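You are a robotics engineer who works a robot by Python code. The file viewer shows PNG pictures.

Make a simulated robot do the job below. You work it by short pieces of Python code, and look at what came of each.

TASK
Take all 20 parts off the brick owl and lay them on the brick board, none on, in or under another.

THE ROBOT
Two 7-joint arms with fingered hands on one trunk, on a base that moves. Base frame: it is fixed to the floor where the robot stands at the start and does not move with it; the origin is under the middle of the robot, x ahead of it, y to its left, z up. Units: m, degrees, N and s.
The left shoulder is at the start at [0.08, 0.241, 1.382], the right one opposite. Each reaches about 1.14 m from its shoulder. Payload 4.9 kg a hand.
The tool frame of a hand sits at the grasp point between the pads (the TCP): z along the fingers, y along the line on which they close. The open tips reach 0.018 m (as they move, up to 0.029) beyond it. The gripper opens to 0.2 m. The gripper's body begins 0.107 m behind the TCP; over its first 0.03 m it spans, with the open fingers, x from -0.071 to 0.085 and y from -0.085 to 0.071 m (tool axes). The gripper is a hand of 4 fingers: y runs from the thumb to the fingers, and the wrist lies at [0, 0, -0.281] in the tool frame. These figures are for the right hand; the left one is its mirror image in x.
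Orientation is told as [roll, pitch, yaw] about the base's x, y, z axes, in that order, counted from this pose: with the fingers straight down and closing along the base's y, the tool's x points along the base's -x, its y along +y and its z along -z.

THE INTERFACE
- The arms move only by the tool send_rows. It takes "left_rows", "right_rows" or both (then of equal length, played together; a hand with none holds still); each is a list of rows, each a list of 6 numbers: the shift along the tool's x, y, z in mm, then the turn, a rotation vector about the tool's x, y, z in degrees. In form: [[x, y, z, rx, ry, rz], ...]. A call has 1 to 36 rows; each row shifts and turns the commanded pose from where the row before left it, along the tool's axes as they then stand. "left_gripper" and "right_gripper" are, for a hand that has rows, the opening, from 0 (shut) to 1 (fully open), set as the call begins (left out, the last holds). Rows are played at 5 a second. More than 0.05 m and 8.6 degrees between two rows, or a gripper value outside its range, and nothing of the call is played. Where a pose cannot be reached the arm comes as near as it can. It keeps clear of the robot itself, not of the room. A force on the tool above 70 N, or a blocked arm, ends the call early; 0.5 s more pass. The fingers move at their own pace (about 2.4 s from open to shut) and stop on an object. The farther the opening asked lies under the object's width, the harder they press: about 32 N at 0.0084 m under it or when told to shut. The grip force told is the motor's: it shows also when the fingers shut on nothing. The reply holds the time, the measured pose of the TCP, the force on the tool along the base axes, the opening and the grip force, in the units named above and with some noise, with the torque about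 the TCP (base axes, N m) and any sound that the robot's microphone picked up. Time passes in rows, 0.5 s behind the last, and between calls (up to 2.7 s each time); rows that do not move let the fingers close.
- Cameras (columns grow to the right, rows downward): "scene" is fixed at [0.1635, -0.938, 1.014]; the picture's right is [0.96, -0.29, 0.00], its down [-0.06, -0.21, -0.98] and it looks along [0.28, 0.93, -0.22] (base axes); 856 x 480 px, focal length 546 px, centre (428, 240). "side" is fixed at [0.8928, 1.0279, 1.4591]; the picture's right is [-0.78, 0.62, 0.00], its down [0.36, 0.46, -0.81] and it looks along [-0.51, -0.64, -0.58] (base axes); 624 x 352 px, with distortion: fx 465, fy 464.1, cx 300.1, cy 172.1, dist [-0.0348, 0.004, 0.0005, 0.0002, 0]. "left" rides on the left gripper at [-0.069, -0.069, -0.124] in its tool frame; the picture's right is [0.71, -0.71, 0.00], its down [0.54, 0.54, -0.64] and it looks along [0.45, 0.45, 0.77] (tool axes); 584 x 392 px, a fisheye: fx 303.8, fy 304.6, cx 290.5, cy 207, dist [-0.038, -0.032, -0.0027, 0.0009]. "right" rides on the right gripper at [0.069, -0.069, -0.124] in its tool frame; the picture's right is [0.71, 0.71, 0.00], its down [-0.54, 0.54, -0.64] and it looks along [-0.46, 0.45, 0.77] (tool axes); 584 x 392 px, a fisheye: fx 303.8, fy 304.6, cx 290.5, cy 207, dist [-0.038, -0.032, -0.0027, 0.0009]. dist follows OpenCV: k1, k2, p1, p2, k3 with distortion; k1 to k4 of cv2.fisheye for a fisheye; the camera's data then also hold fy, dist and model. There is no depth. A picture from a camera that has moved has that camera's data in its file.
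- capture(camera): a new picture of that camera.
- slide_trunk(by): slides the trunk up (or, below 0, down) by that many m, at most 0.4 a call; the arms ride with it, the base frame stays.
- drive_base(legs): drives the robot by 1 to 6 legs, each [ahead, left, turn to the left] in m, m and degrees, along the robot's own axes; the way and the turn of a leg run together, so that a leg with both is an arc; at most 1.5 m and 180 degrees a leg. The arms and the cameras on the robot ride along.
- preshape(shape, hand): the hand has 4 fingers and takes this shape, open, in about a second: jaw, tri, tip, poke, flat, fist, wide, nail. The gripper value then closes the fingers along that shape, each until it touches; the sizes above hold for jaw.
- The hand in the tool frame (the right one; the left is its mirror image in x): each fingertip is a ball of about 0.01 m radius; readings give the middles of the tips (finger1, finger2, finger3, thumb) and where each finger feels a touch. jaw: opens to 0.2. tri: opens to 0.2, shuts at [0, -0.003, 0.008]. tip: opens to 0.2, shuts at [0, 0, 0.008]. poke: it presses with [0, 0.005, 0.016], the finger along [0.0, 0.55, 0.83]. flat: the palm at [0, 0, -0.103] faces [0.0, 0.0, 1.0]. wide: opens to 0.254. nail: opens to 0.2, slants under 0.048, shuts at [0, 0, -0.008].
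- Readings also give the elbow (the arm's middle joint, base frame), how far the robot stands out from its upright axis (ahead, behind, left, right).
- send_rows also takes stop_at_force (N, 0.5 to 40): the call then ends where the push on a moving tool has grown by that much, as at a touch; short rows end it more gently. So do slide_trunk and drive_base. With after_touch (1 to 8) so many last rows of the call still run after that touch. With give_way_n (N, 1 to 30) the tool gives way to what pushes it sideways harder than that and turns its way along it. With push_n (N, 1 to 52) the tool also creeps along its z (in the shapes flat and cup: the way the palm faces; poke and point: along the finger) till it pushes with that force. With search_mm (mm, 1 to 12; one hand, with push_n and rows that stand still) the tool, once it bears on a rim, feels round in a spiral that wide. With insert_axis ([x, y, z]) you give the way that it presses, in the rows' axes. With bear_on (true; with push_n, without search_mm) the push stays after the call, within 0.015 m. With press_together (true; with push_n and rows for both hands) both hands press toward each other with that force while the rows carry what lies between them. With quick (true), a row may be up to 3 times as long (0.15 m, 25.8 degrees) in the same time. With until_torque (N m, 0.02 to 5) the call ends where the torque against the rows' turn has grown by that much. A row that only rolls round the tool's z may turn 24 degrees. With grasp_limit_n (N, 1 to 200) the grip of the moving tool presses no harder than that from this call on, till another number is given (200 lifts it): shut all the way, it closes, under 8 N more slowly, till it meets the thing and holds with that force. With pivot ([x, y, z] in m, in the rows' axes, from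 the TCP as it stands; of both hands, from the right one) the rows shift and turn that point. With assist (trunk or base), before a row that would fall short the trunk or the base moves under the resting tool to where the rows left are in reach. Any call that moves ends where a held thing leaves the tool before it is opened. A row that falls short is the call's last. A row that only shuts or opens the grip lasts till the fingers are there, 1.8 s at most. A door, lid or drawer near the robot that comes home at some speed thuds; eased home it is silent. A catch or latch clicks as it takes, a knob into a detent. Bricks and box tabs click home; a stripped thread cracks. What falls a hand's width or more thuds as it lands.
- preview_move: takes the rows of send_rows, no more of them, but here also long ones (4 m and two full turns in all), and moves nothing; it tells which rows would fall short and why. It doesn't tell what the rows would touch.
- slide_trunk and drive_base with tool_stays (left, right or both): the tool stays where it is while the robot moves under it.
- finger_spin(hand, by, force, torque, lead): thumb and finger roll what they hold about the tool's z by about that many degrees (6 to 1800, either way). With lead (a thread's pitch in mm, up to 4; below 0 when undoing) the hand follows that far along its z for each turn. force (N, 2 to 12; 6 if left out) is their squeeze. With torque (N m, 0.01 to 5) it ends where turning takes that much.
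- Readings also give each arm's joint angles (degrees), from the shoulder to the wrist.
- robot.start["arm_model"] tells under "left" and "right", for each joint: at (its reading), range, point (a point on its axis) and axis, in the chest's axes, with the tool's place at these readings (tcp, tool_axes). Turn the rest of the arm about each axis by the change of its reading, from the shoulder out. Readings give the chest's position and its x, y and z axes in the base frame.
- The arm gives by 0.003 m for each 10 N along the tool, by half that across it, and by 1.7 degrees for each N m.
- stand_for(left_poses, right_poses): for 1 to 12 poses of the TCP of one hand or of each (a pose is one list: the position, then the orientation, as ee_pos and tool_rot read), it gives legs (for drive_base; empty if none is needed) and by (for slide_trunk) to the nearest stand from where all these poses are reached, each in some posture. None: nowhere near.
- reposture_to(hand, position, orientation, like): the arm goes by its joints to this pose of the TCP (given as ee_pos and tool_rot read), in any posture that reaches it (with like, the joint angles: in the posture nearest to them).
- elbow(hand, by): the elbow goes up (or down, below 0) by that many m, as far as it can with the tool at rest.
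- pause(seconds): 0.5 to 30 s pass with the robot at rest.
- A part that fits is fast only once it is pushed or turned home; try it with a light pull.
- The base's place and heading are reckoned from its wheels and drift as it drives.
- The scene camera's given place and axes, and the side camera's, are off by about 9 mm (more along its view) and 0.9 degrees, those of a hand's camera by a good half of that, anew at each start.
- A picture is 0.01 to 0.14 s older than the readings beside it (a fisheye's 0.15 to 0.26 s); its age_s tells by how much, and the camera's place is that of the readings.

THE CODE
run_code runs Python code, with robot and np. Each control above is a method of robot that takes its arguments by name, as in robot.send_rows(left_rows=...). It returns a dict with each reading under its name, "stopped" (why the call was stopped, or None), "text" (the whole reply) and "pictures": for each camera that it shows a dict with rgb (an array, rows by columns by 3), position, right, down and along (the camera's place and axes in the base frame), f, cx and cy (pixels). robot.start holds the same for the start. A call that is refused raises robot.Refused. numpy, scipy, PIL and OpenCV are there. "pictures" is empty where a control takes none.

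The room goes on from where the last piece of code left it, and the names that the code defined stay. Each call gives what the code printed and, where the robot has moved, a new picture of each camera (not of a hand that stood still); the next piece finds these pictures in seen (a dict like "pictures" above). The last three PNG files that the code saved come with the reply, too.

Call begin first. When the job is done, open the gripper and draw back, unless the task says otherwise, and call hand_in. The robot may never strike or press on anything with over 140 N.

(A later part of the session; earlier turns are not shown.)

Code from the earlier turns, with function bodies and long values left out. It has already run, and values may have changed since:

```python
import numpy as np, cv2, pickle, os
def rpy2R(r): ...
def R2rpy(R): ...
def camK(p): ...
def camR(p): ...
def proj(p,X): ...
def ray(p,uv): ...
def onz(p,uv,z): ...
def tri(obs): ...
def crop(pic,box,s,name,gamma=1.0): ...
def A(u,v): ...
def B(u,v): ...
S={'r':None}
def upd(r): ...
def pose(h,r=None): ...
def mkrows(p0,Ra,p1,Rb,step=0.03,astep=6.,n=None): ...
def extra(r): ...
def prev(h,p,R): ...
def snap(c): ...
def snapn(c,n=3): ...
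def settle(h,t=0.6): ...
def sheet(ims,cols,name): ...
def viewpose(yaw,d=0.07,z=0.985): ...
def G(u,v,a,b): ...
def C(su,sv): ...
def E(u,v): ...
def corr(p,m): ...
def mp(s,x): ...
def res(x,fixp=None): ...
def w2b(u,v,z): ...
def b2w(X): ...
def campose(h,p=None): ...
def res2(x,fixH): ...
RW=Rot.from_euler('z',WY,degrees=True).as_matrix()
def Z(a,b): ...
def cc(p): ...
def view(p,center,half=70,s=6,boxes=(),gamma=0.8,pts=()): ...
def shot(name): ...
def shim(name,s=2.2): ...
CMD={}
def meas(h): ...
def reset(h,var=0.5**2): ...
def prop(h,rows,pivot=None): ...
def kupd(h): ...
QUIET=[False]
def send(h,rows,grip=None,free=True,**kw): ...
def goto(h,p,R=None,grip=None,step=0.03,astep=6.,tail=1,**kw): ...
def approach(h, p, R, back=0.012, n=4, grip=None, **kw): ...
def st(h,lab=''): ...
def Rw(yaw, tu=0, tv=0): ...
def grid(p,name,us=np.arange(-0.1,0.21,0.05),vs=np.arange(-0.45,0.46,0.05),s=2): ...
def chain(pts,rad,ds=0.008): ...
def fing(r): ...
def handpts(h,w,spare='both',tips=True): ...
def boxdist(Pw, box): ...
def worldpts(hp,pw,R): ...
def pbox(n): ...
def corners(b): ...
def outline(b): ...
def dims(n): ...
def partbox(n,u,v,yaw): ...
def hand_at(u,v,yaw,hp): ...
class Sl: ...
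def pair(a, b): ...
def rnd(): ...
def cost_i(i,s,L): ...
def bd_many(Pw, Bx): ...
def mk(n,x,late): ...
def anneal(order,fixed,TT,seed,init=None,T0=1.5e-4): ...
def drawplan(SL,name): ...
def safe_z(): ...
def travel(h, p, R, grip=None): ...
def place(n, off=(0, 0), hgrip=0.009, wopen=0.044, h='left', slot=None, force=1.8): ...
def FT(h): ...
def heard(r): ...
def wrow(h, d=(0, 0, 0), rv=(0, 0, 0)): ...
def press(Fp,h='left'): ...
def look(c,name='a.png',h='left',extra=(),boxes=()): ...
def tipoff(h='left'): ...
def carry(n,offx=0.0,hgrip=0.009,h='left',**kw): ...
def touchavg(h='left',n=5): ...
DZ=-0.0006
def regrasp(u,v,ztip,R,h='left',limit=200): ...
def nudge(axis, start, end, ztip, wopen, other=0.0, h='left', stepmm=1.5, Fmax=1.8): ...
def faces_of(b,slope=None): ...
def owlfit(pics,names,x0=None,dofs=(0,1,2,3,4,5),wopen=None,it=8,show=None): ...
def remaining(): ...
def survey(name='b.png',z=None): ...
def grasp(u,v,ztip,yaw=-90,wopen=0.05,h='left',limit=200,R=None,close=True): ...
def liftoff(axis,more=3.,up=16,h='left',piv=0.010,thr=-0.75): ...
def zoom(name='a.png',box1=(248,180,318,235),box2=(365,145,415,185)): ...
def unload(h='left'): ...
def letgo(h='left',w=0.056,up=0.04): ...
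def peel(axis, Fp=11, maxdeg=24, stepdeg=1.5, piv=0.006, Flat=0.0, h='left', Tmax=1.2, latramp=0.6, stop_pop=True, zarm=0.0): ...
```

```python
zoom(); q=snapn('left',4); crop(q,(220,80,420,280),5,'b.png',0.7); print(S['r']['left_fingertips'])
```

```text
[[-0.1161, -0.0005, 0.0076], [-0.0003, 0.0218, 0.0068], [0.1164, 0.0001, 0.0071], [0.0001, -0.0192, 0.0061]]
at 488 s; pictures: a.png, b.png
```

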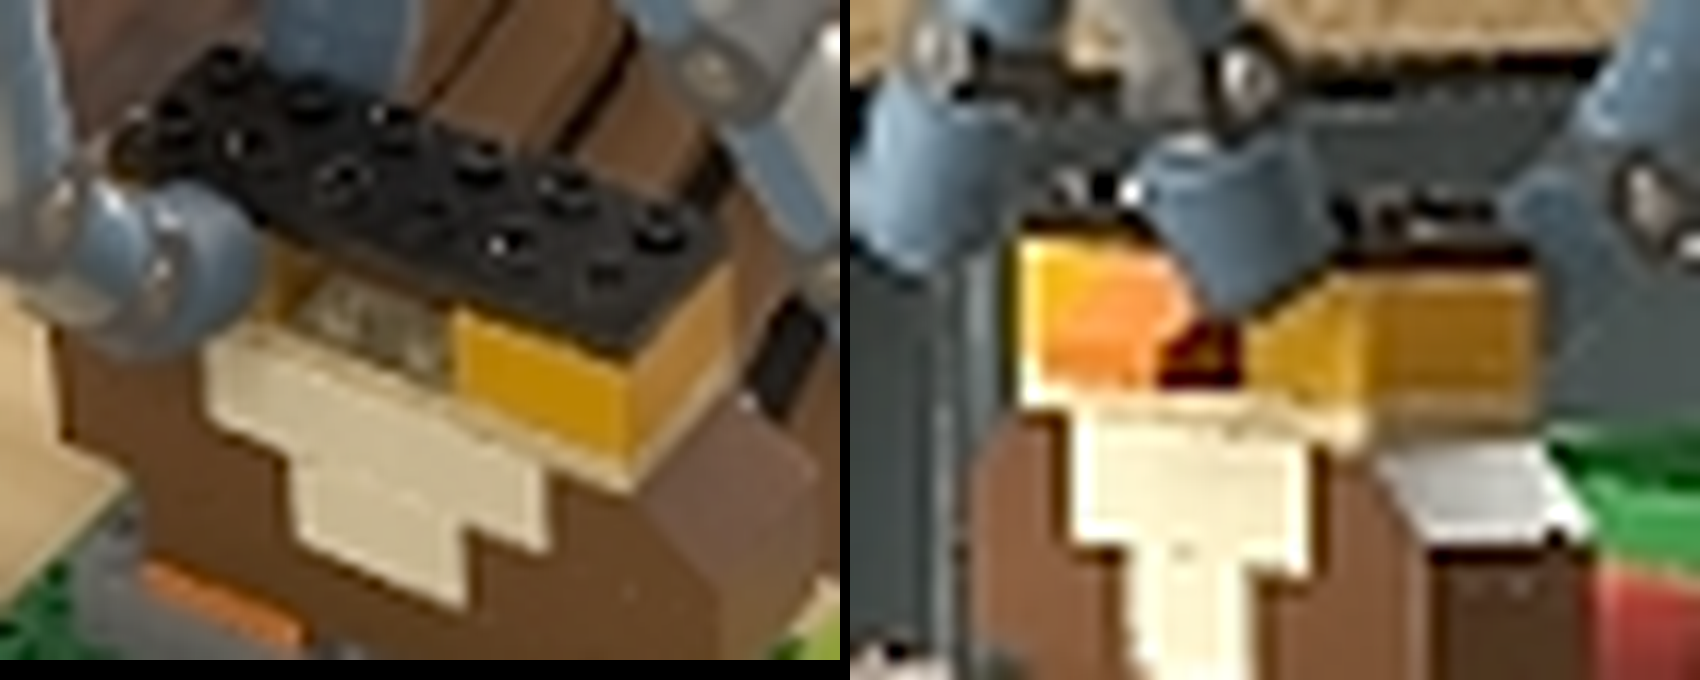

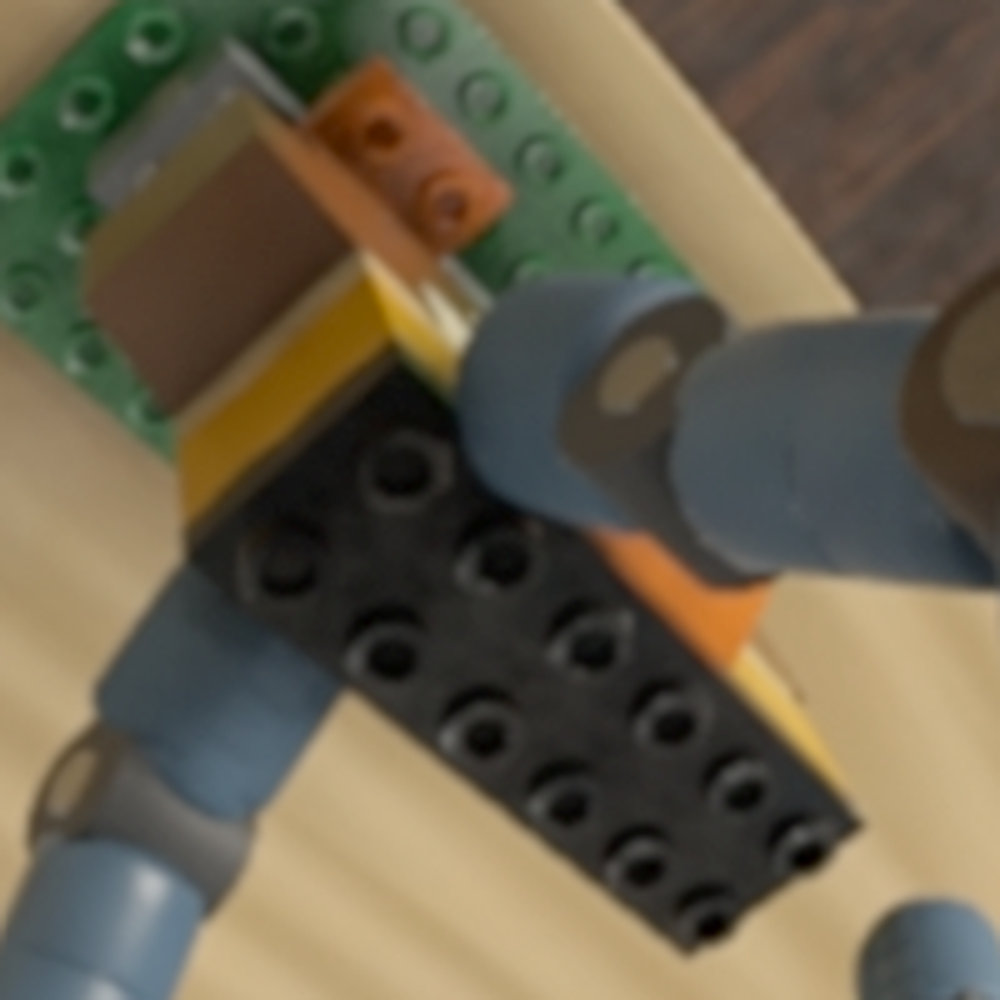

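```python
def untwist(axis,h='left',n=14,Fp=3):
    ax=np.array(axis,float); QUIET[0]=True
    for i in range(n):
        F,T=FT(h); t=-T@ax
        if t<0.05: break
        r=send(h,[wrow(h,(float(np.clip(F[0]*0.15,-.6,.6)),float(np.clip(F[1]*0.15,-.6,.6)),float(np.clip((F[2]-Fp)*0.25,-.8,.8))),-ax*1.5+[0,0,float(np.clip(T[2]*6,-.8,.8))])]+[[0]*6]*2,free=False,pivot=[0,0,0.008])
        F,T=FT(h); print('  ',np.round(F,1),np.round(T,2),heard(r))
    QUIET[0]=False
untwist((0,1,0)); st('left'); letgo(w=0.06,up=0.05); goto('left',w2b(-0.03,-0.02,0.965),Rw(-110)); settle('left'); print(heard(S['r']))
zoom(); q=snapn('left',4); view(q,w2b(0,0,0.885),80,6).save('b.png')
```

```text
[ 2.4 -1.2  2.6] [-0.06 -0.19 -0.13] []
   [0.  0.4 0.8] [-0.   -0.06 -0.07] []
   [0.1 1.8 2.8] [-0.02  0.01 -0.05] []
 t=490.1 cmd=[ -0.8 -30.7 912.4] W=[ -0.3 -30.1 913.4] rpy=[ -7.2   0.4 -88.6] F=[0.1 1.8 2.8] T=[-0.02  0.01 -0.05] w=30.7 g=31.7 touch=[None, [0.5, 18.3, 6.6], None, [0.0, -13.0, 5.3]]
  EXTRA: ['heard: click, pop, click']
[]
at 497 s; pictures: scene, left, side, a.png, b.png
```

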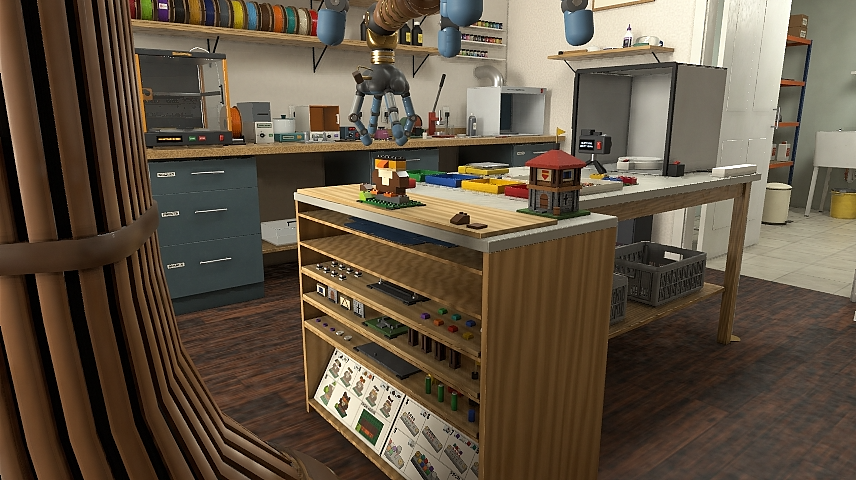

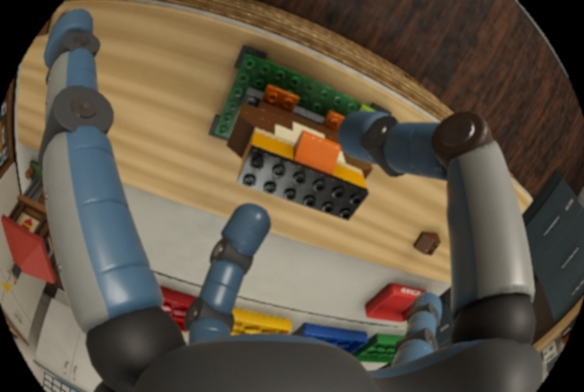

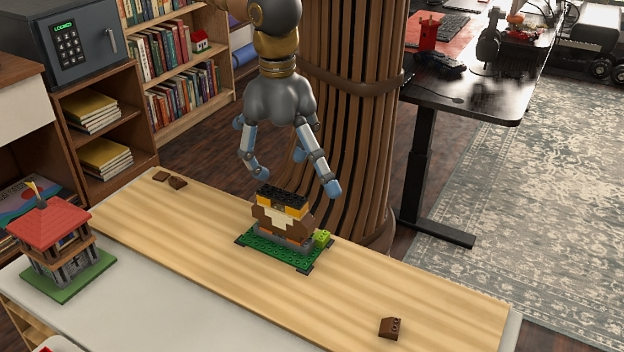

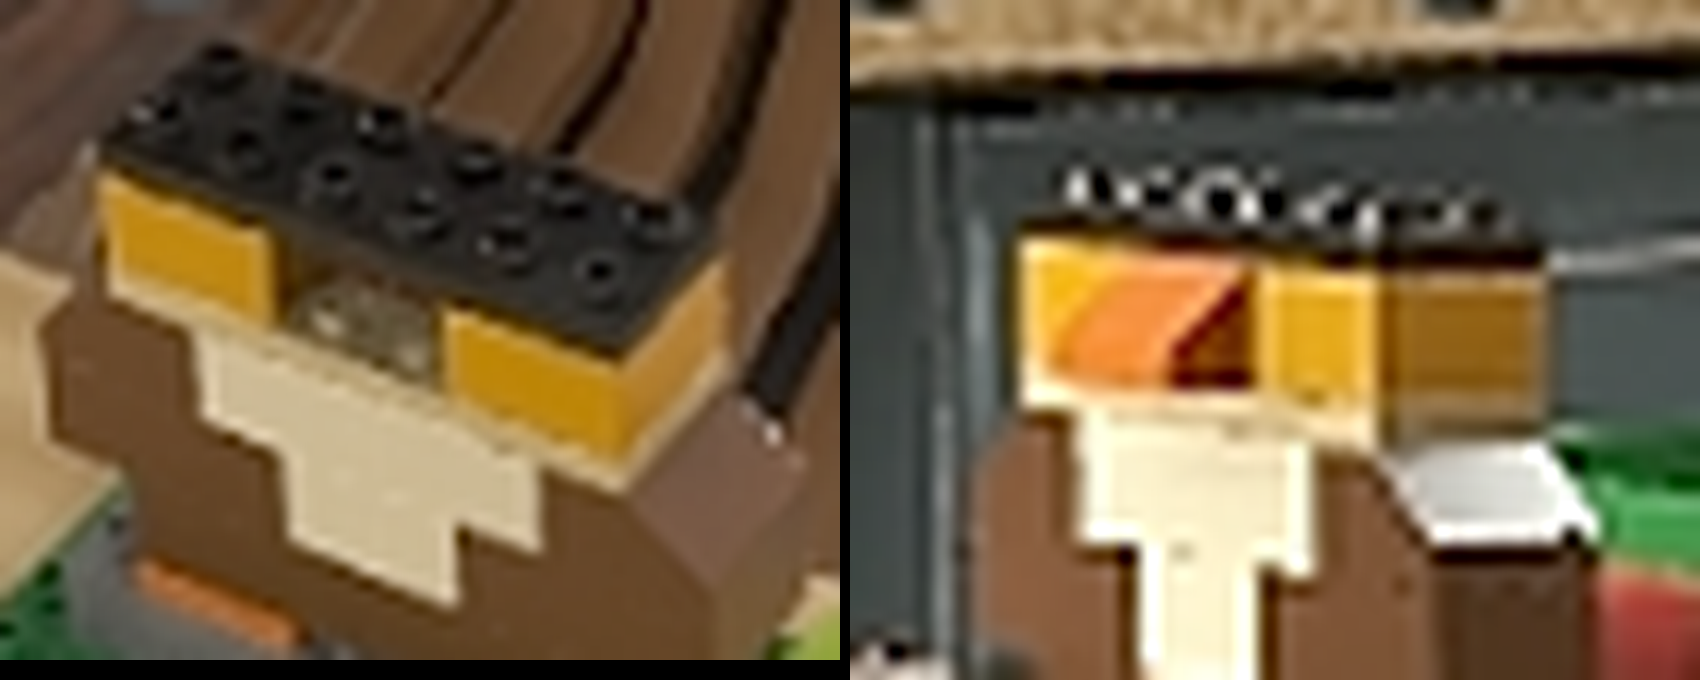

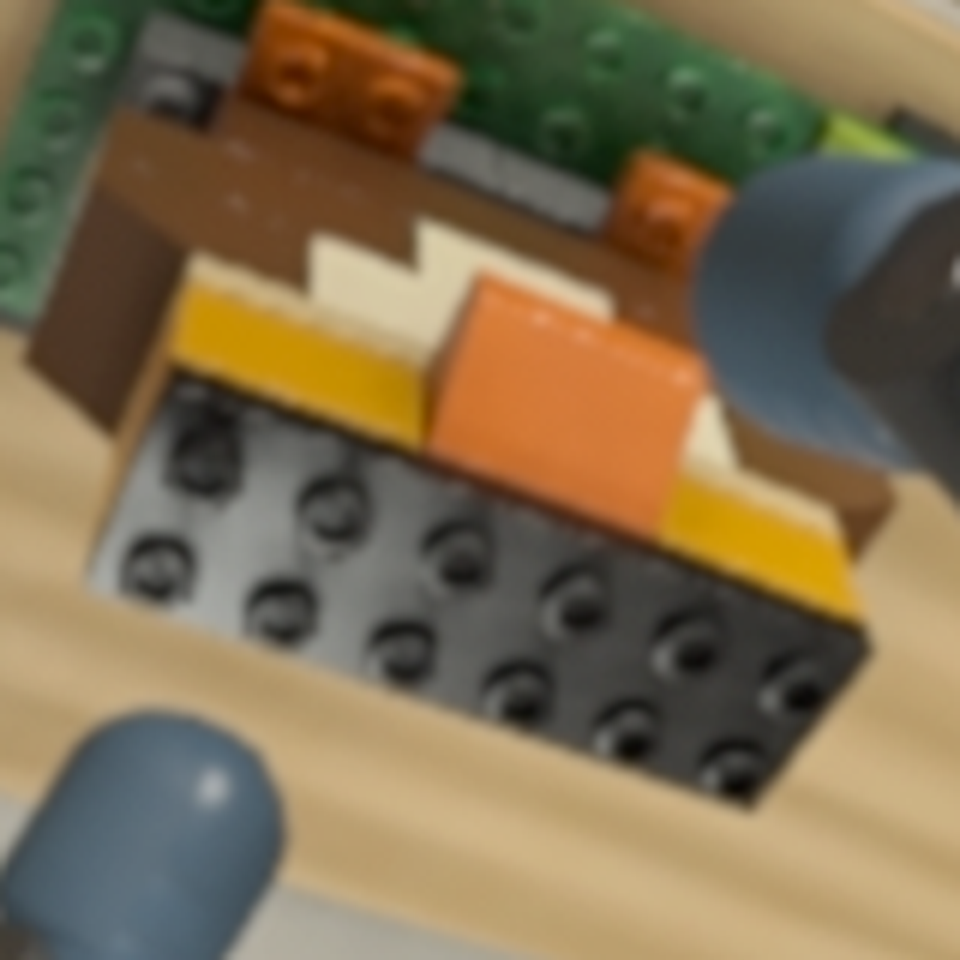

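```python
for g in (0.0,0.085):
    grasp(0.0005,-0.034,Z(4,2)+0.012,wopen=0.056,close=False)
    send('left',[[0]*6]*4,grip=g,grasp_limit_n=200,free=False); st('left','shut %g'%g); print(S['r']['left_fingertips'])
    for k in range(3):
        send('left',[wrow('left',(0,0,-2))]+[[0]*6]*2,free=False); st('left')
    for k in range(4):
        settle('left',1.0); st('left')
    print(S['r']['left_fingertips'])
    letgo(w=0.056,up=0.02)
```

```text
at t=503.3 cmd=[  0.5 -34.  907.5] W=[  0.4 -33.8 907.1] rpy=[ -0.2   0.2 -90.4] F=[ 0.4 -0.6  0.5] T=[ 0.    0.04 -0.01] w=56.7 g=0.1 touch=None
  EXTRA: ['heard: pop']
shut 0 t=506.6 cmd=[  0.5 -34.  907.5] W=[  0.6 -35.  907.7] rpy=[ -0.2   0.1 -90.3] F=[ 0.1  0.4 -0.1] T=[0.02 0.02 0.  ] w=28.8 g=32.0 touch=[None, [-0.2, 15.3, 7.0], None, [-0.1, -16.4, 6.9]]
[[-0.1187, 0.0001, 0.0048], [-0.0002, 0.0213, 0.0069], [0.116, 0.0006, 0.0067], [0.0002, -0.0223, 0.0072]]
 t=507.3 cmd=[  0.5 -34.  905.5] W=[ -0.1 -33.7 906.4] rpy=[ -0.2   0.2 -90.3] F=[ 0.4 -0.2  0.1] T=[-0.04  0.   -0.02] w=28.8 g=32.1 touch=[None, [0.1, 15.9, 6.8], None, [0.0, -15.9, 6.9]]
 t=508.0 cmd=[  0.5 -34.  903.5] W=[ -0.  -34.4 905.1] rpy=[ -0.1   0.1 -90.3] F=[ 0.9 -0.8  2.4] T=[ 0.01 -0.05  0.  ] w=29.5 g=32.1 touch=[None, [-0.1, 15.4, 7.3], None, [-1.0, -15.8, 7.2]]
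 t=508.7 cmd=[  0.5 -34.  901.5] W=[ -0.2 -34.4 904.7] rpy=[  0.    0.1 -90.3] F=[ 1.9 -0.1  7.3] T=[ 0.04 -0.03  0.04] w=29.2 g=31.4 touch=[None, [0.8, 15.8, 6.4], None, [0.2, -15.6, 6.6]]
 t=509.7 cmd=[  0.5 -34.  901.5] W=[ -0.2 -34.4 904.7] rpy=[  0.    0.1 -90.3] F=[ 1.9 -0.6  7.5] T=[ 0.02 -0.06  0.02] w=29.2 g=32.8 touch=[None, [-0.3, 16.0, 6.7], None, [0.3, -15.7, 6.5]]
 t=510.7 cmd=[  0.5 -34.  901.5] W=[ -0.2 -34.4 904.7] rpy=[  0.    0.1 -90.3] F=[ 1.8 -0.4  7.3] T=[-0.   -0.04 -0.02] w=29.2 g=31.6 touch=[None, [0.5, 16.3, 7.4], None, [-0.1, -16.3, 6.7]]
 t=511.7 cmd=[  0.5 -34.  901.5] W=[ -0.2 -34.4 904.7] rpy=[  0.    0.1 -90.3] F=[ 1.8 -0.5  7.2] T=[-0.01 -0.05  0.02] w=29.2 g=32.1 touch=[None, [0.3, 16.3, 7.8], None, [-0.3, -16.0, 6.5]]
 t=512.7 cmd=[  0.5 -34.  901.5] W=[ -0.  -34.  904.8] rpy=[ -0.    0.1 -90.4] F=[ 1.7 -0.1  7.2] T=[-0.03 -0.03 -0.02] w=29.7 g=32.3 touch=[None, [-0.7, 15.4, 7.0], None, [0.1, -15.9, 7.0]]
[[-0.1153, 0.0006, 0.0068], [-0.0002, 0.0213, 0.0069], [0.116, 0.0006, 0.0067], [-0.0002, -0.022, 0.0054]]
at t=523.6 cmd=[  0.5 -34.  907.5] W=[  0.7 -33.6 906.7] rpy=[ -0.3   0.2 -89.8] F=[ 0.1 -0.  -0.4] T=[-0.02 -0.02  0.  ] w=55.8 g=0.0 touch=None
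shut 0.085 t=525.6 cmd=[  0.5 -34.  907.5] W=[  0.5 -33.1 906.6] rpy=[ -0.3   0.2 -89.8] F=[-0.   0.2  0.2] T=[0.02 0.02 0.  ] w=26.3 g=32.3 touch=[None, [-0.1, 15.9, 8.1], None, [0.3, -14.3, 7.5]]
[[-0.1192, -0.0005, 0.0059], [0.0004, 0.0226, 0.0077], [0.1244, -0.0006, 0.0031], [0.0001, -0.0204, 0.0076]]
 t=526.3 cmd=[  0.5 -34.  905.5] W=[ -0.3 -34.  905.6] rpy=[ -0.3   0.2 -89.8] F=[1.6 1.1 0.8] T=[-0.01  0.   -0.04] w=26.4 g=32.3 touch=[None, [-0.2, 16.9, 8.1], None, [-0.6, -14.8, 7.9]]
 t=527.0 cmd=[  0.5 -34.  903.5] W=[  0.3 -33.9 905.3] rpy=[ -0.1   0.3 -90. ] F=[2.5 0.9 5.1] T=[-0.01 -0.01 -0.05] w=26.6 g=32.0 touch=[None, [-0.1, 17.4, 7.6], None, [0.2, -15.2, 7.2]]
 t=527.7 cmd=[  0.5 -34.  901.5] W=[  0.1 -33.5 905.5] rpy=[ -0.1   0.3 -89.9] F=[2.6 0.4 8. ] T=[ 0.04 -0.05  0.  ] w=26.7 g=32.7 touch=[None, [-0.2, 17.6, 6.9], None, [0.3, -14.8, 6.9]]
 t=528.7 cmd=[  0.5 -34.  901.5] W=[  0.1 -33.4 905.5] rpy=[ -0.1   0.3 -89.9] F=[2.8 0.5 8.1] T=[ 0.02  0.   -0.02] w=26.8 g=32.3 touch=[None, [0.5, 17.4, 7.8], None, [-0.7, -15.6, 7.6]]
 t=529.7 cmd=[  0.5 -34.  901.5] W=[  0.1 -33.4 905.5] rpy=[ -0.1   0.3 -89.9] F=[2.7 0.6 7.6] T=[-0.    0.02  0.01] w=26.8 g=32.0 touch=[None, [0.0, 16.3, 7.5], None, [0.0, -15.4, 8.2]]
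 t=530.7 cmd=[  0.5 -34.  901.5] W=[  0.1 -33.4 905.5] rpy=[ -0.1   0.3 -89.9] F=[2.7 0.7 7.6] T=[-0.01 -0.03  0.01] w=26.8 g=32.3 touch=[None, [0.4, 16.7, 7.0], None, [0.7, -14.8, 8.5]]
 t=531.7 cmd=[  0.5 -34.  901.5] W=[  0.  -33.3 905.5] rpy=[ -0.1   0.3 -89.9] F=[2.4 0.5 7.4] T=[-0.04 -0.06  0.02] w=26.8 g=32.1 touch=[None, [0.0, 17.1, 7.7], None, [0.3, -14.6, 8.4]]
[[-0.1162, 0.0005, 0.0062], [0.0, 0.023, 0.0066], [0.1238, 0.0001, 0.0038], [0.0, -0.0214, 0.0068]]
  EXTRA: ['heard: click']
  EXTRA: ['heard: pop']
at 536 s; pictures: scene, left, side
```

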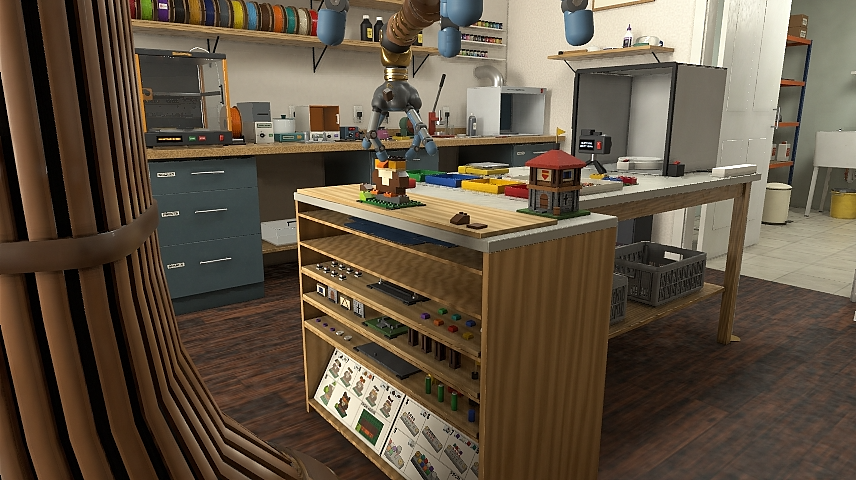

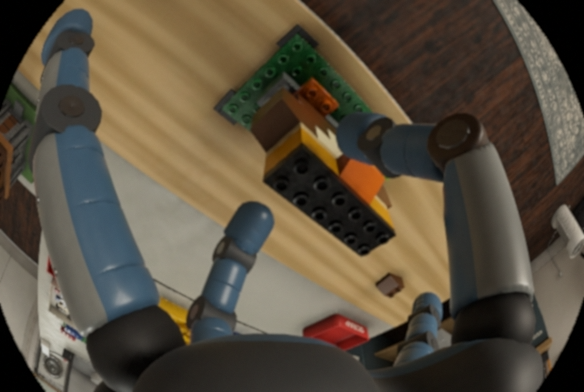

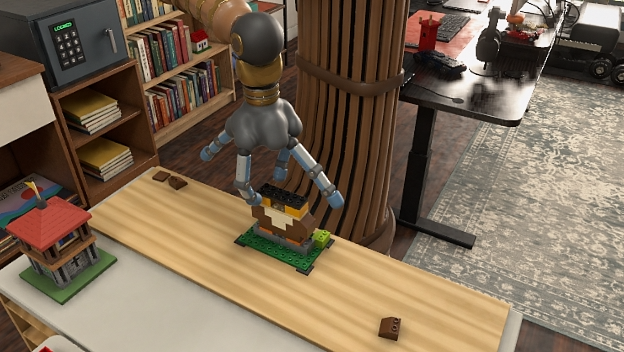

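```python
def pokeat(pts,ztop,Fmax=25,h='left'):
    c=CMD[h]; goto(h,np.r_[c['p'][:2],ztop+0.075],step=0.015); goto(h,w2b(pts[0][0],pts[0][1],ztop+0.075),Rw(-90))
    upd(robot.preshape(shape='poke',hand=h)); settle(h,1.5); print(heard(S['r']))
    for u,v in pts:
        goto(h,w2b(u,v,ztop+0.032),Rw(-90),step=0.012)
        QUIET[0]=True; r=send(h,[[0,0,1.5,0,0,0]]*14,stop_at_force=3); hs=heard(r)
        for i in range(10):
            F,T=FT(h)
            if F[2]>Fmax: break
            r=send(h,[wrow(h,(float(np.clip(F[0]*0.15,-.6,.6)),float(np.clip(F[1]*0.15,-.6,.6)),-2.2))]+[[0]*6]*2,free=False); hs+=heard(r)
        st(h,str(hs)); QUIET[0]=False; unload(h); reset(h); goto(h,w2b(u,v,ztop+0.032),Rw(-90),step=0.008)
    goto(h,w2b(u,v,ztop+0.075),Rw(-90),step=0.015)
    upd(robot.preshape(shape='tip',hand=h)); send(h,[[0]*6]*3,grip=0.28)
pokeat([(0,-0.032),(0,0.032),(0,0)],Z(5,3))
goto('left',w2b(-0.02,-0.03,0.985),Rw(-90),grip=0.7); settle('left'); q1=snapn('left',2); q1['w']=0.14
goto('left',w2b(0.03,-0.02,0.985),Rw(0)); settle('left'); q2=snapn('left',2); q2['w']=0.14
print(np.round(owlfit([q1,q2],remaining(),dofs=(0,1,5),it=6),2)); zoom()
```

```text
[]
['heard: click'] t=550.2 cmd=[  0.9 -32.1 921.9] W=[  0.8 -31.9 931.2] rpy=[  0.4   0.2 -89.8] F=[-1.9 -0.3 25.6] T=[ 0.03 -0.04 -0.01] w=0.0 g=0.0 touch=[None, None, None, [1.0, 1.9, 18.3]]
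[] t=567.9 cmd=[ -0.   32.5 919.3] W=[ -0.   32.4 931.1] rpy=[  0.3   0.2 -89.9] F=[-1.4  0.1 28.1] T=[-0.02 -0.02 -0.02] w=0.0 g=0.1 touch=[None, None, None, [-1.2, 0.9, 17.8]]
  EXTRA: ['heard: pop, pop']
['heard: click', 'heard: click'] t=584.1 cmd=[ -0.4   0.1 920.1] W=[ -1.4  -0.1 932.3] rpy=[ -0.    0.  -90.2] F=[-2.5 -1.6 27.4] T=[-0.02 -0.05 -0.01] w=0.0 g=0.1 touch=[None, None, None, [-0.4, 2.6, 18.7]]
  EXTRA: ['heard: pop, pop']
[-3.13 -0.58  0.    0.    0.   -0.04]
at 603 s; pictures: scene, left, side, a.png
```

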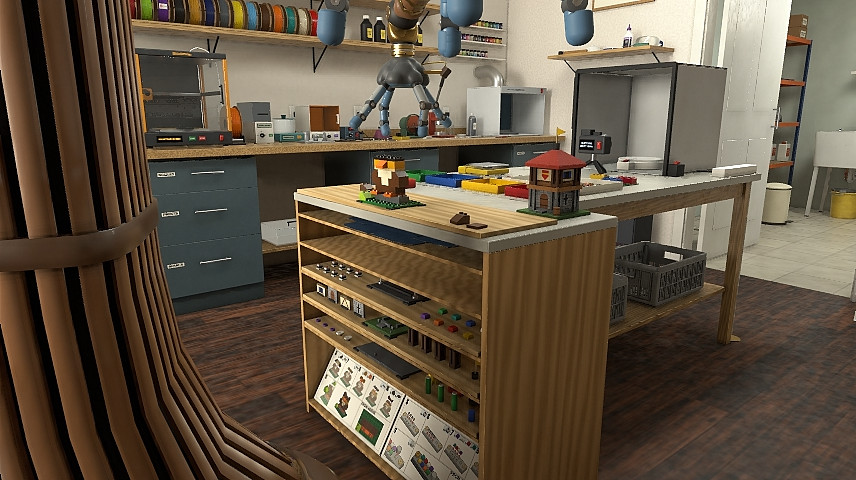

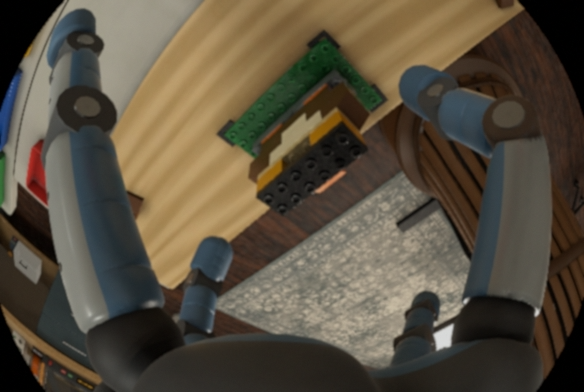

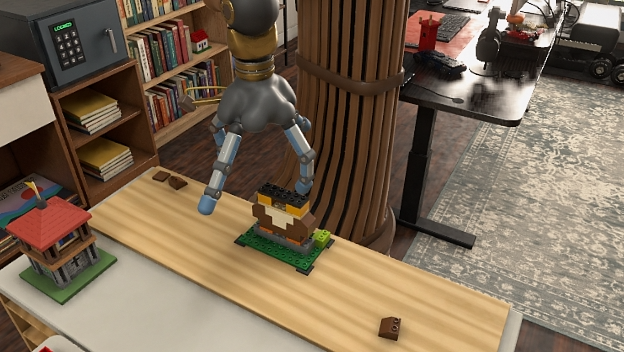

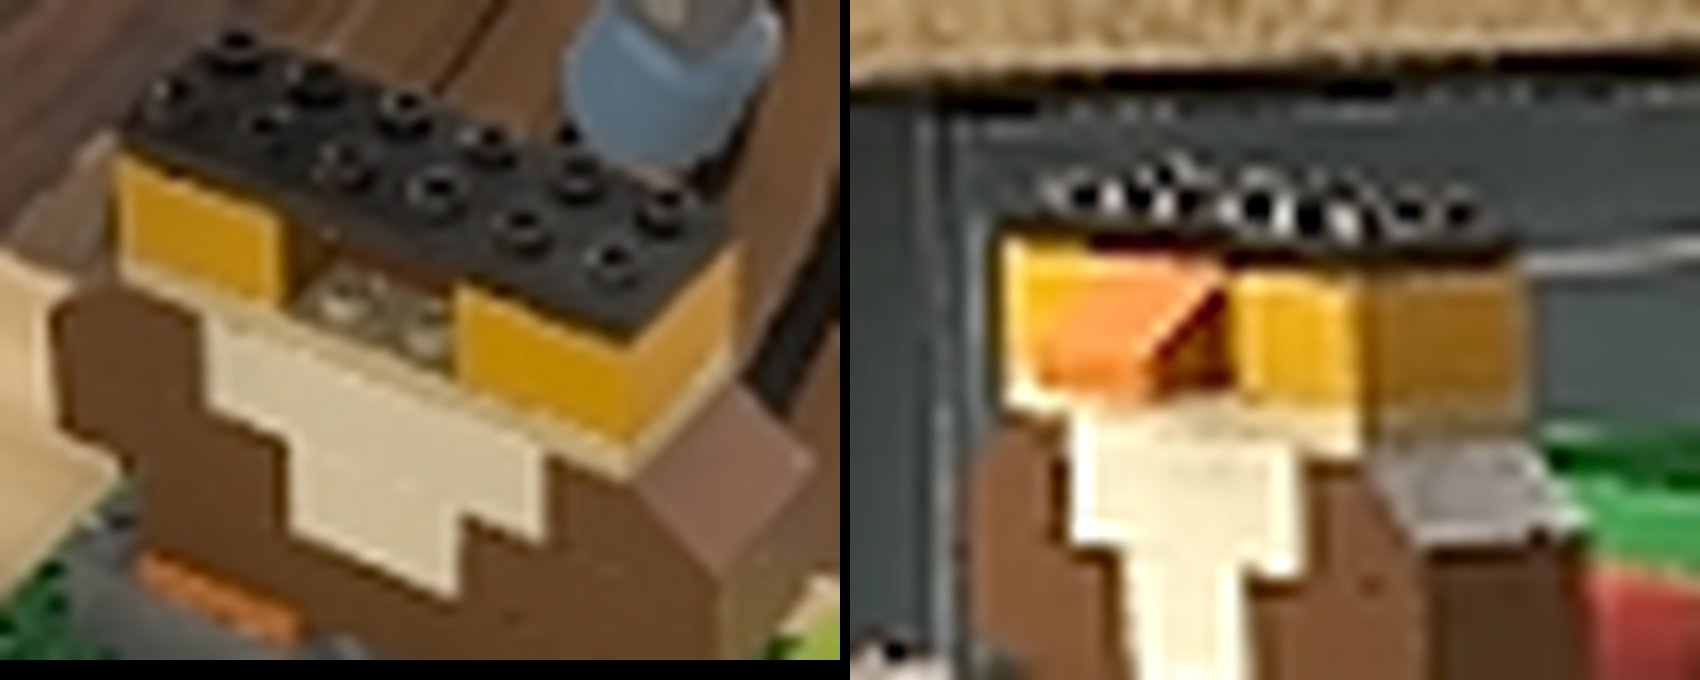

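```python
print(np.round(owlfit([q1,q2],remaining(),it=8,show='b.png'),2))
s1=snapn('side',4); s2=snapn('scene',4)
sheet([crop(s1,(228,175,338,280),8,None,0.8),crop(s2,(352,148,428,214),12,None,0.8)],2,'a.png')
```

```text
[-1.23 -1.97  1.34 -0.71 -1.34 -0.02]
at 603 s; pictures: b.png, a.png
```

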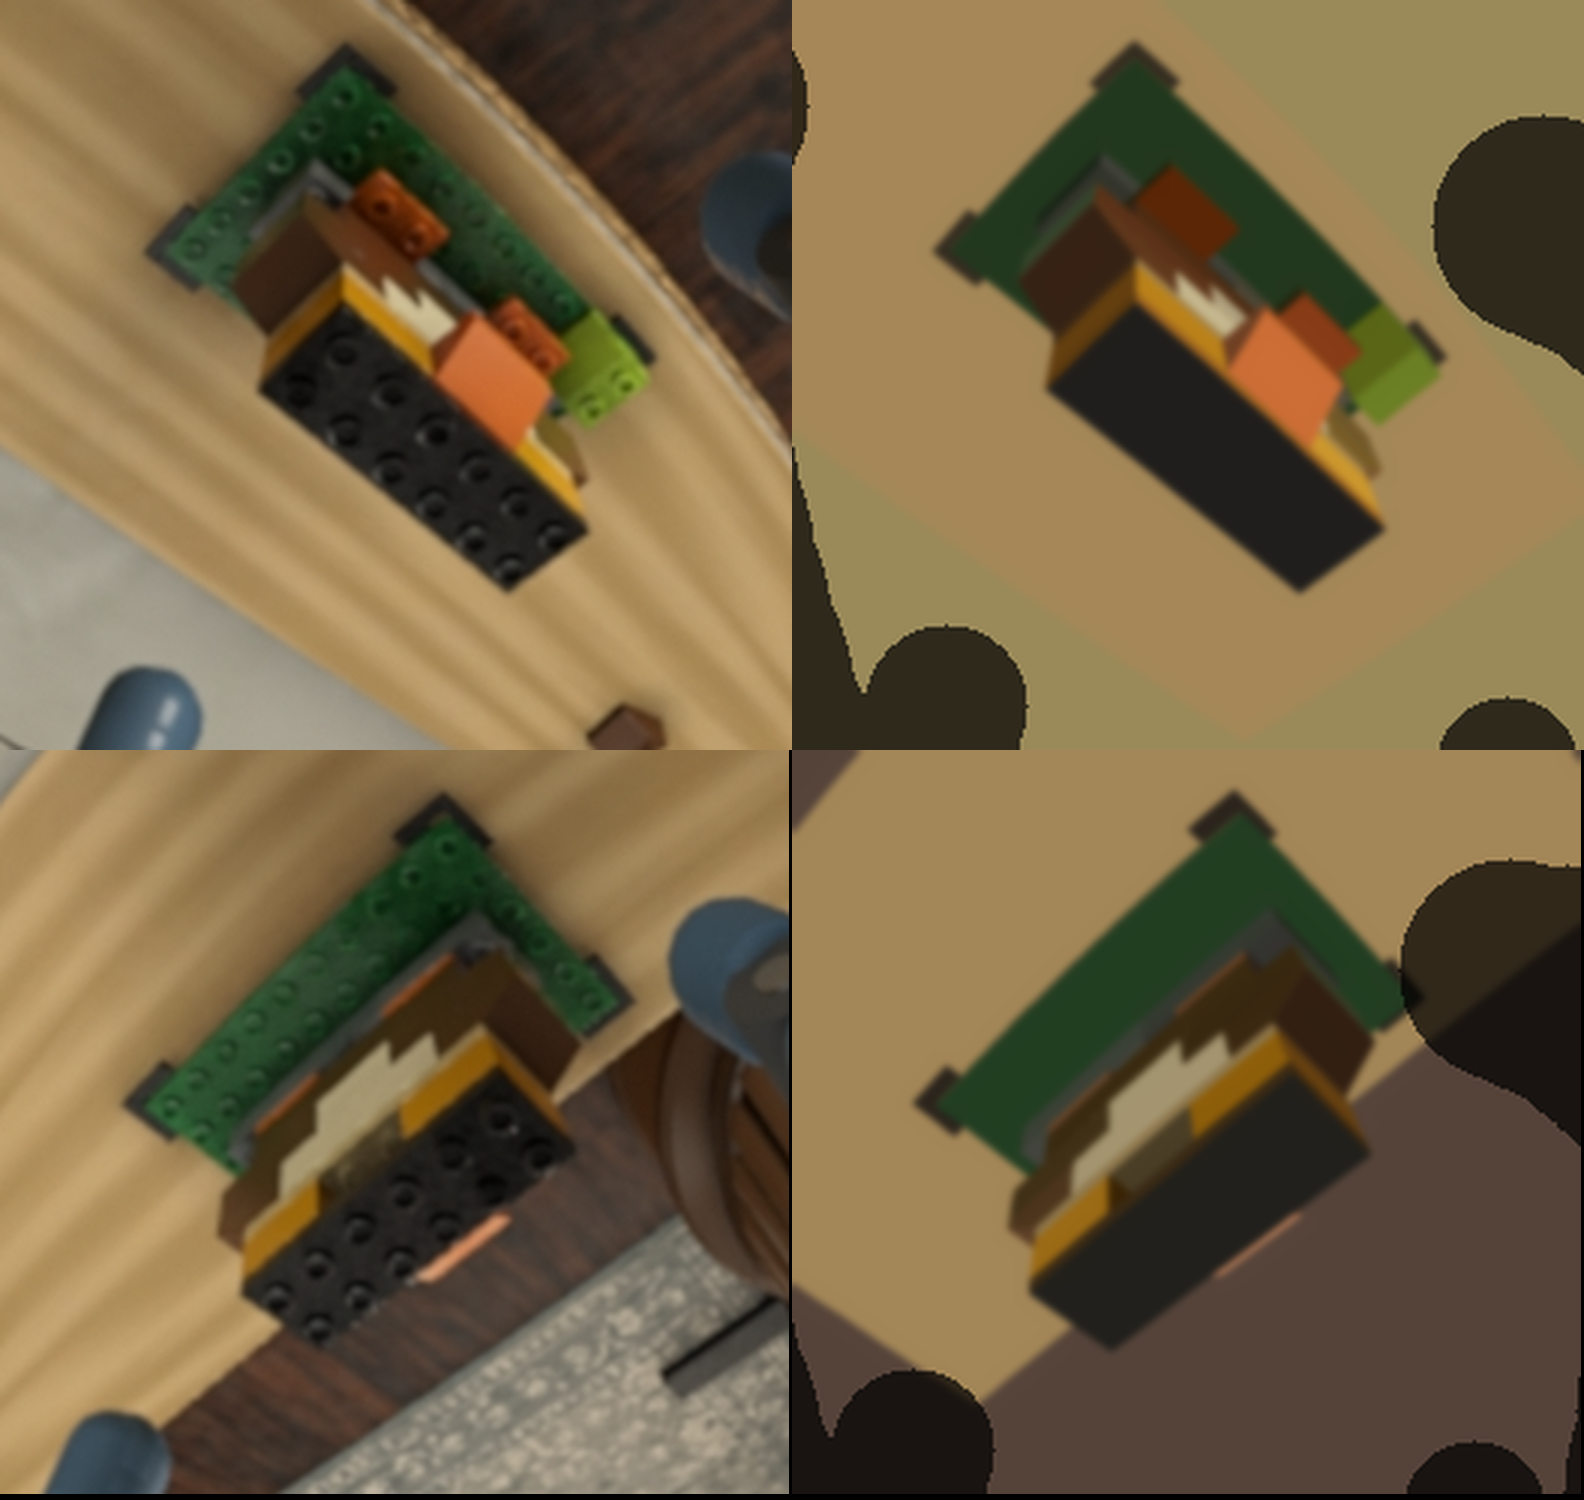

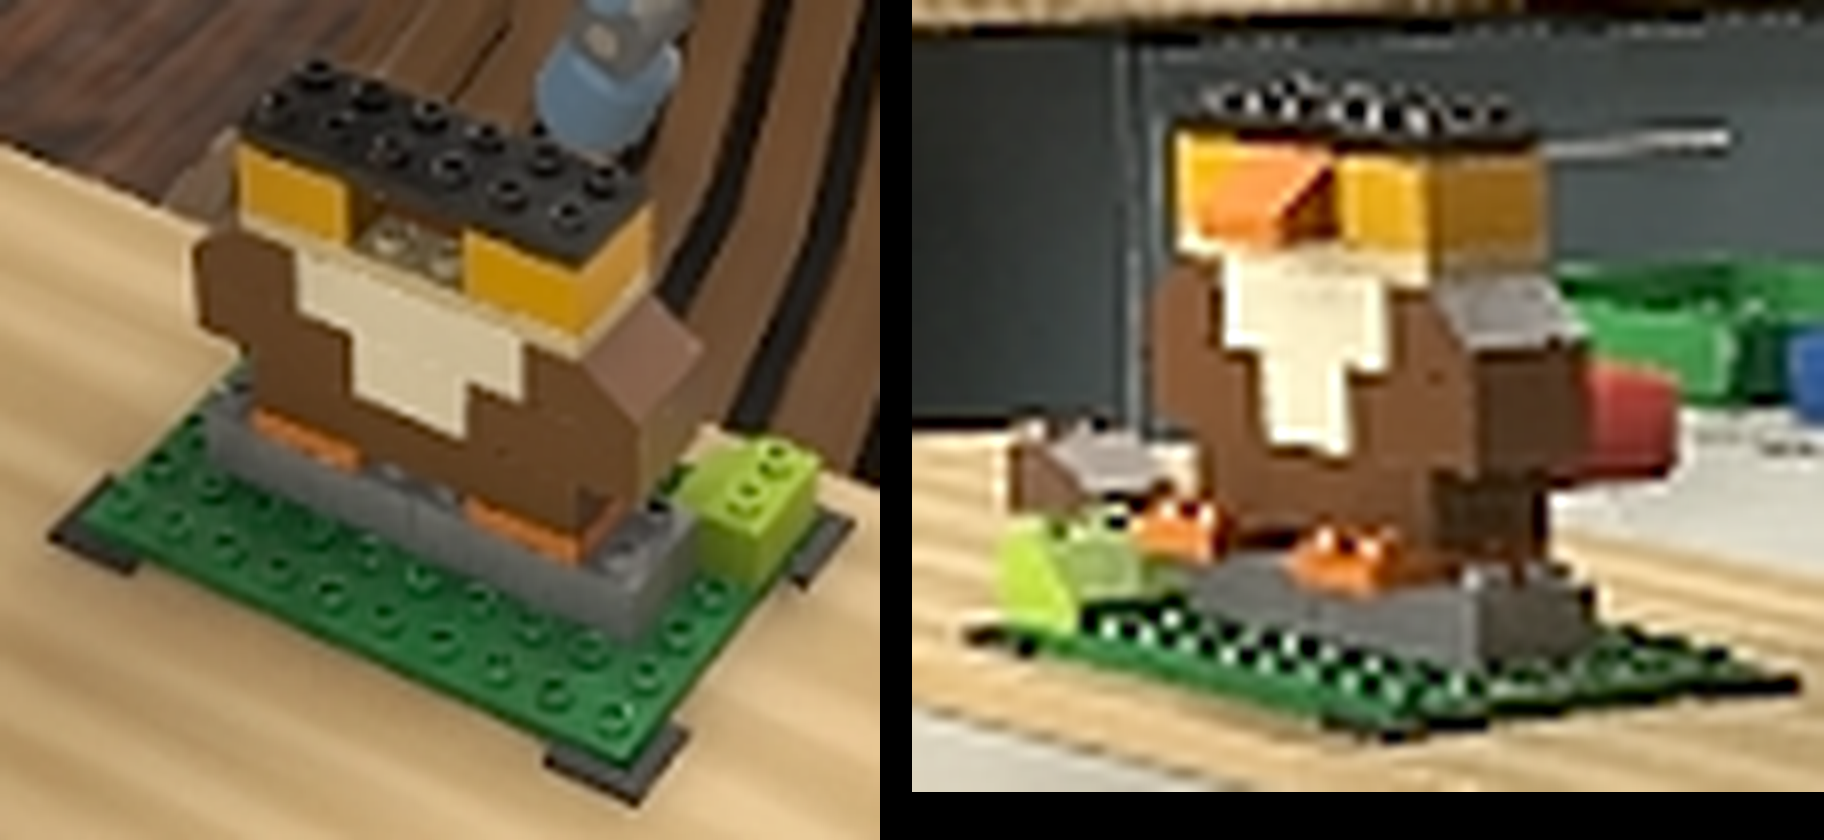

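```python
def cont(h='left'):
    p,R=meas(h); t=S['r'].get(h+'_touch') or [None]*4; f=S['r'][h+'_fingertips']
    return [(k,None if t[k] is None else np.round(b2w(p+R@np.array(t[k]))*1000,1).tolist(),np.round(b2w(p+R@np.array(f[k]))*1000,1).tolist()) for k in (1,3)]
print('seam',(Z(5,2)+DZ)*1000)
if grasp(-0.0025,0.0,Z(5,2)+0.0034,R=Rw(-90,0,15),wopen=0.056,close=False):
    send('left',[[0]*6]*4,grip=0.08,grasp_limit_n=200,free=False); st('left'); print(cont()); settle('left',1); st('left'); print(cont())
zoom()
```

```text
seam 907.5607185581395
at t=611.7 cmd=[ -0.7   0.  918. ] W=[ -1.5   0.1 918.4] rpy=[-14.8  -0.1 -90. ] F=[-0.   0.8 -0.2] T=[-0.02  0.01 -0.03] w=54.7 g=0.1 touch=None
 t=613.6 cmd=[ -0.7   0.  918. ] W=[ -2.    0.4 916.3] rpy=[-14.9  -0.2 -90. ] F=[-0.1 -0.3  0.1] T=[ 0.01  0.03 -0.05] w=24.5 g=32.2 touch=[None, [3.2, 20.6, 12.6], None, [0.5, -13.3, 8.7]]
[(1, [14.7, 3.6, 898.8], [16.7, 1.7, 902.7]), (3, [-17.1, 0.9, 911.3], [-20.9, 0.0, 914.9])]
 t=614.6 cmd=[ -0.7   0.  918. ] W=[ -2.1   0.4 916.3] rpy=[-14.9  -0.2 -90. ] F=[-0.4  0.1 -0. ] T=[-0.01  0.   -0.03] w=24.4 g=31.8 touch=[None, [3.7, 20.0, 12.1], None, [0.9, -13.2, 7.5]]
[(1, [14.2, 4.1, 899.4], [17.3, 1.3, 902.3]), (3, [-16.7, 1.3, 912.4], [-20.9, 0.1, 914.9])]
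at 615 s; pictures: scene, left, side, a.png
```

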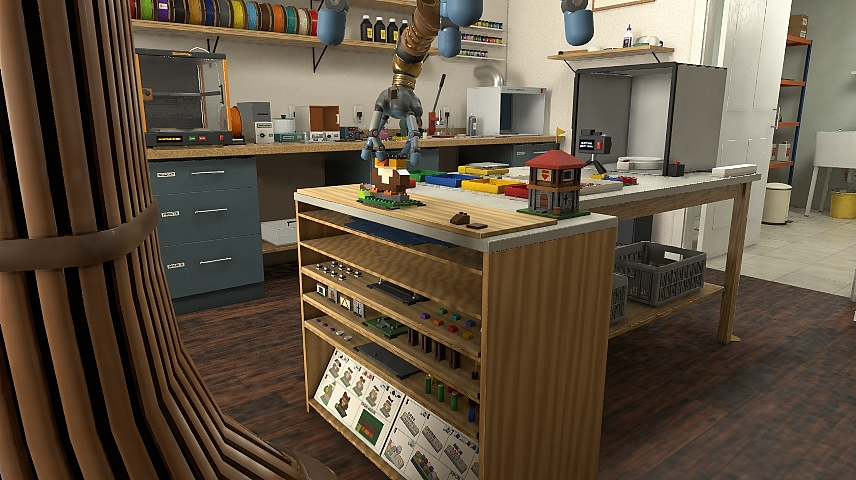

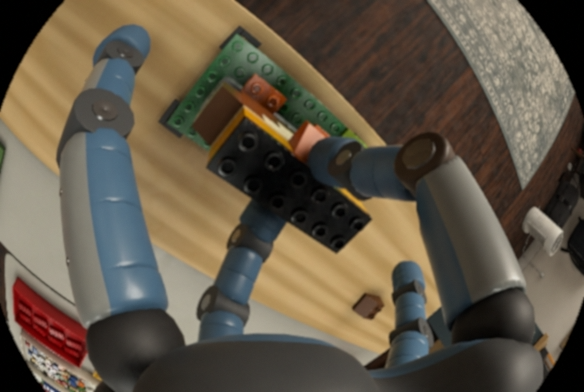

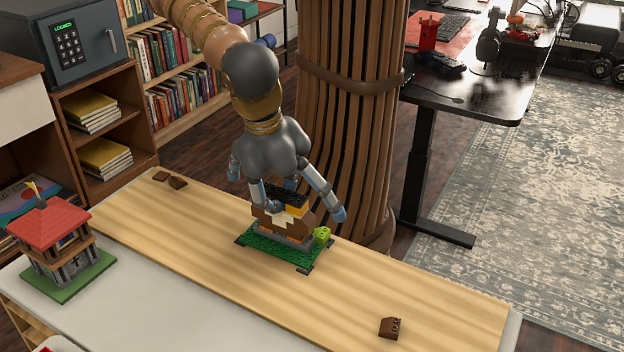

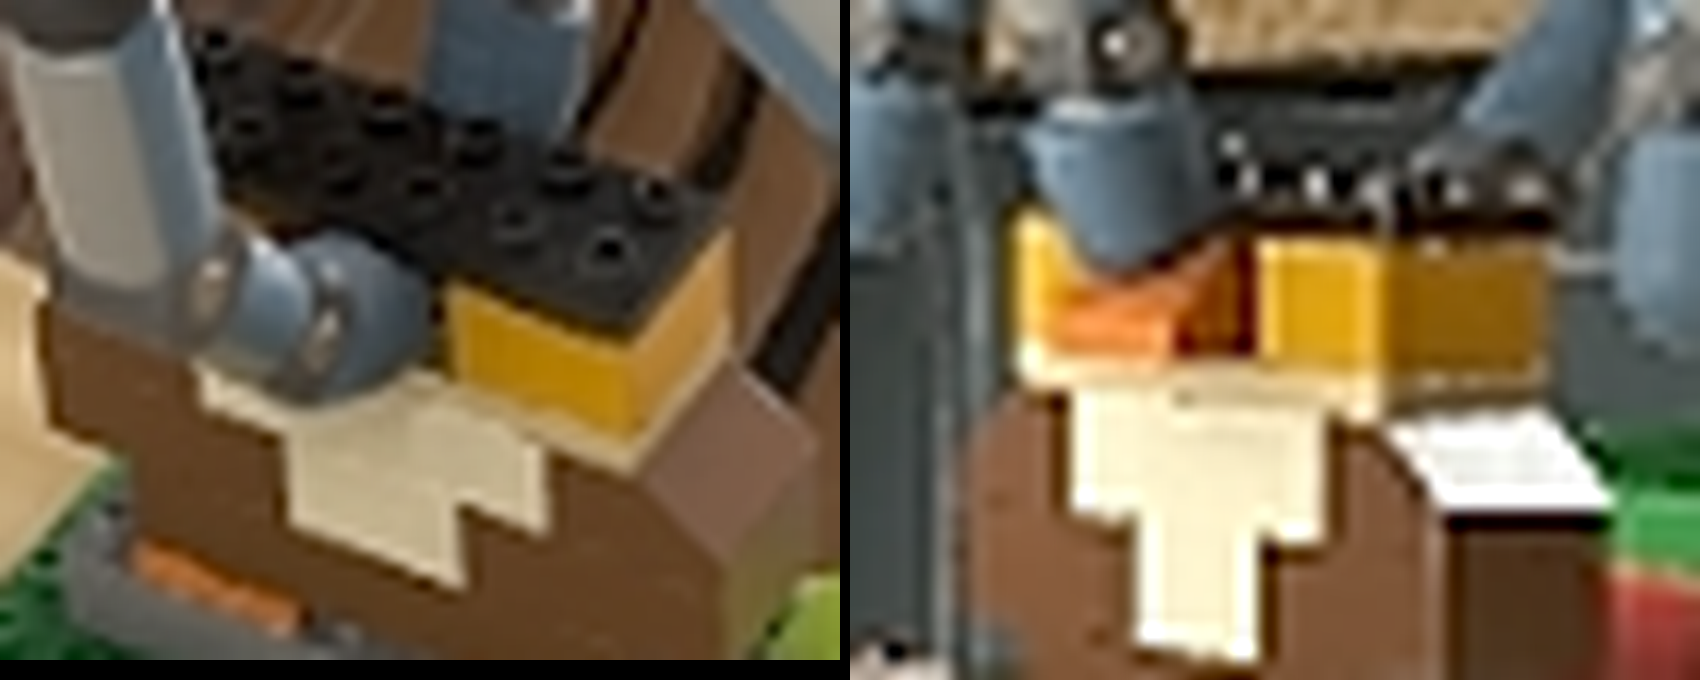

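```python
def whole(name='a.png'):
    s1=snapn('side',4); s2=snapn('scene',4)
    sheet([crop(s1,(228,175,338,280),8,None,0.8),crop(s2,(352,148,428,214),12,None,0.8)],2,name)
whole(); q=snapn('left',3); crop(q,(150,20,400,270),4,'b.png',0.7)
```

```text
at 615 s; pictures: a.png, b.png
```

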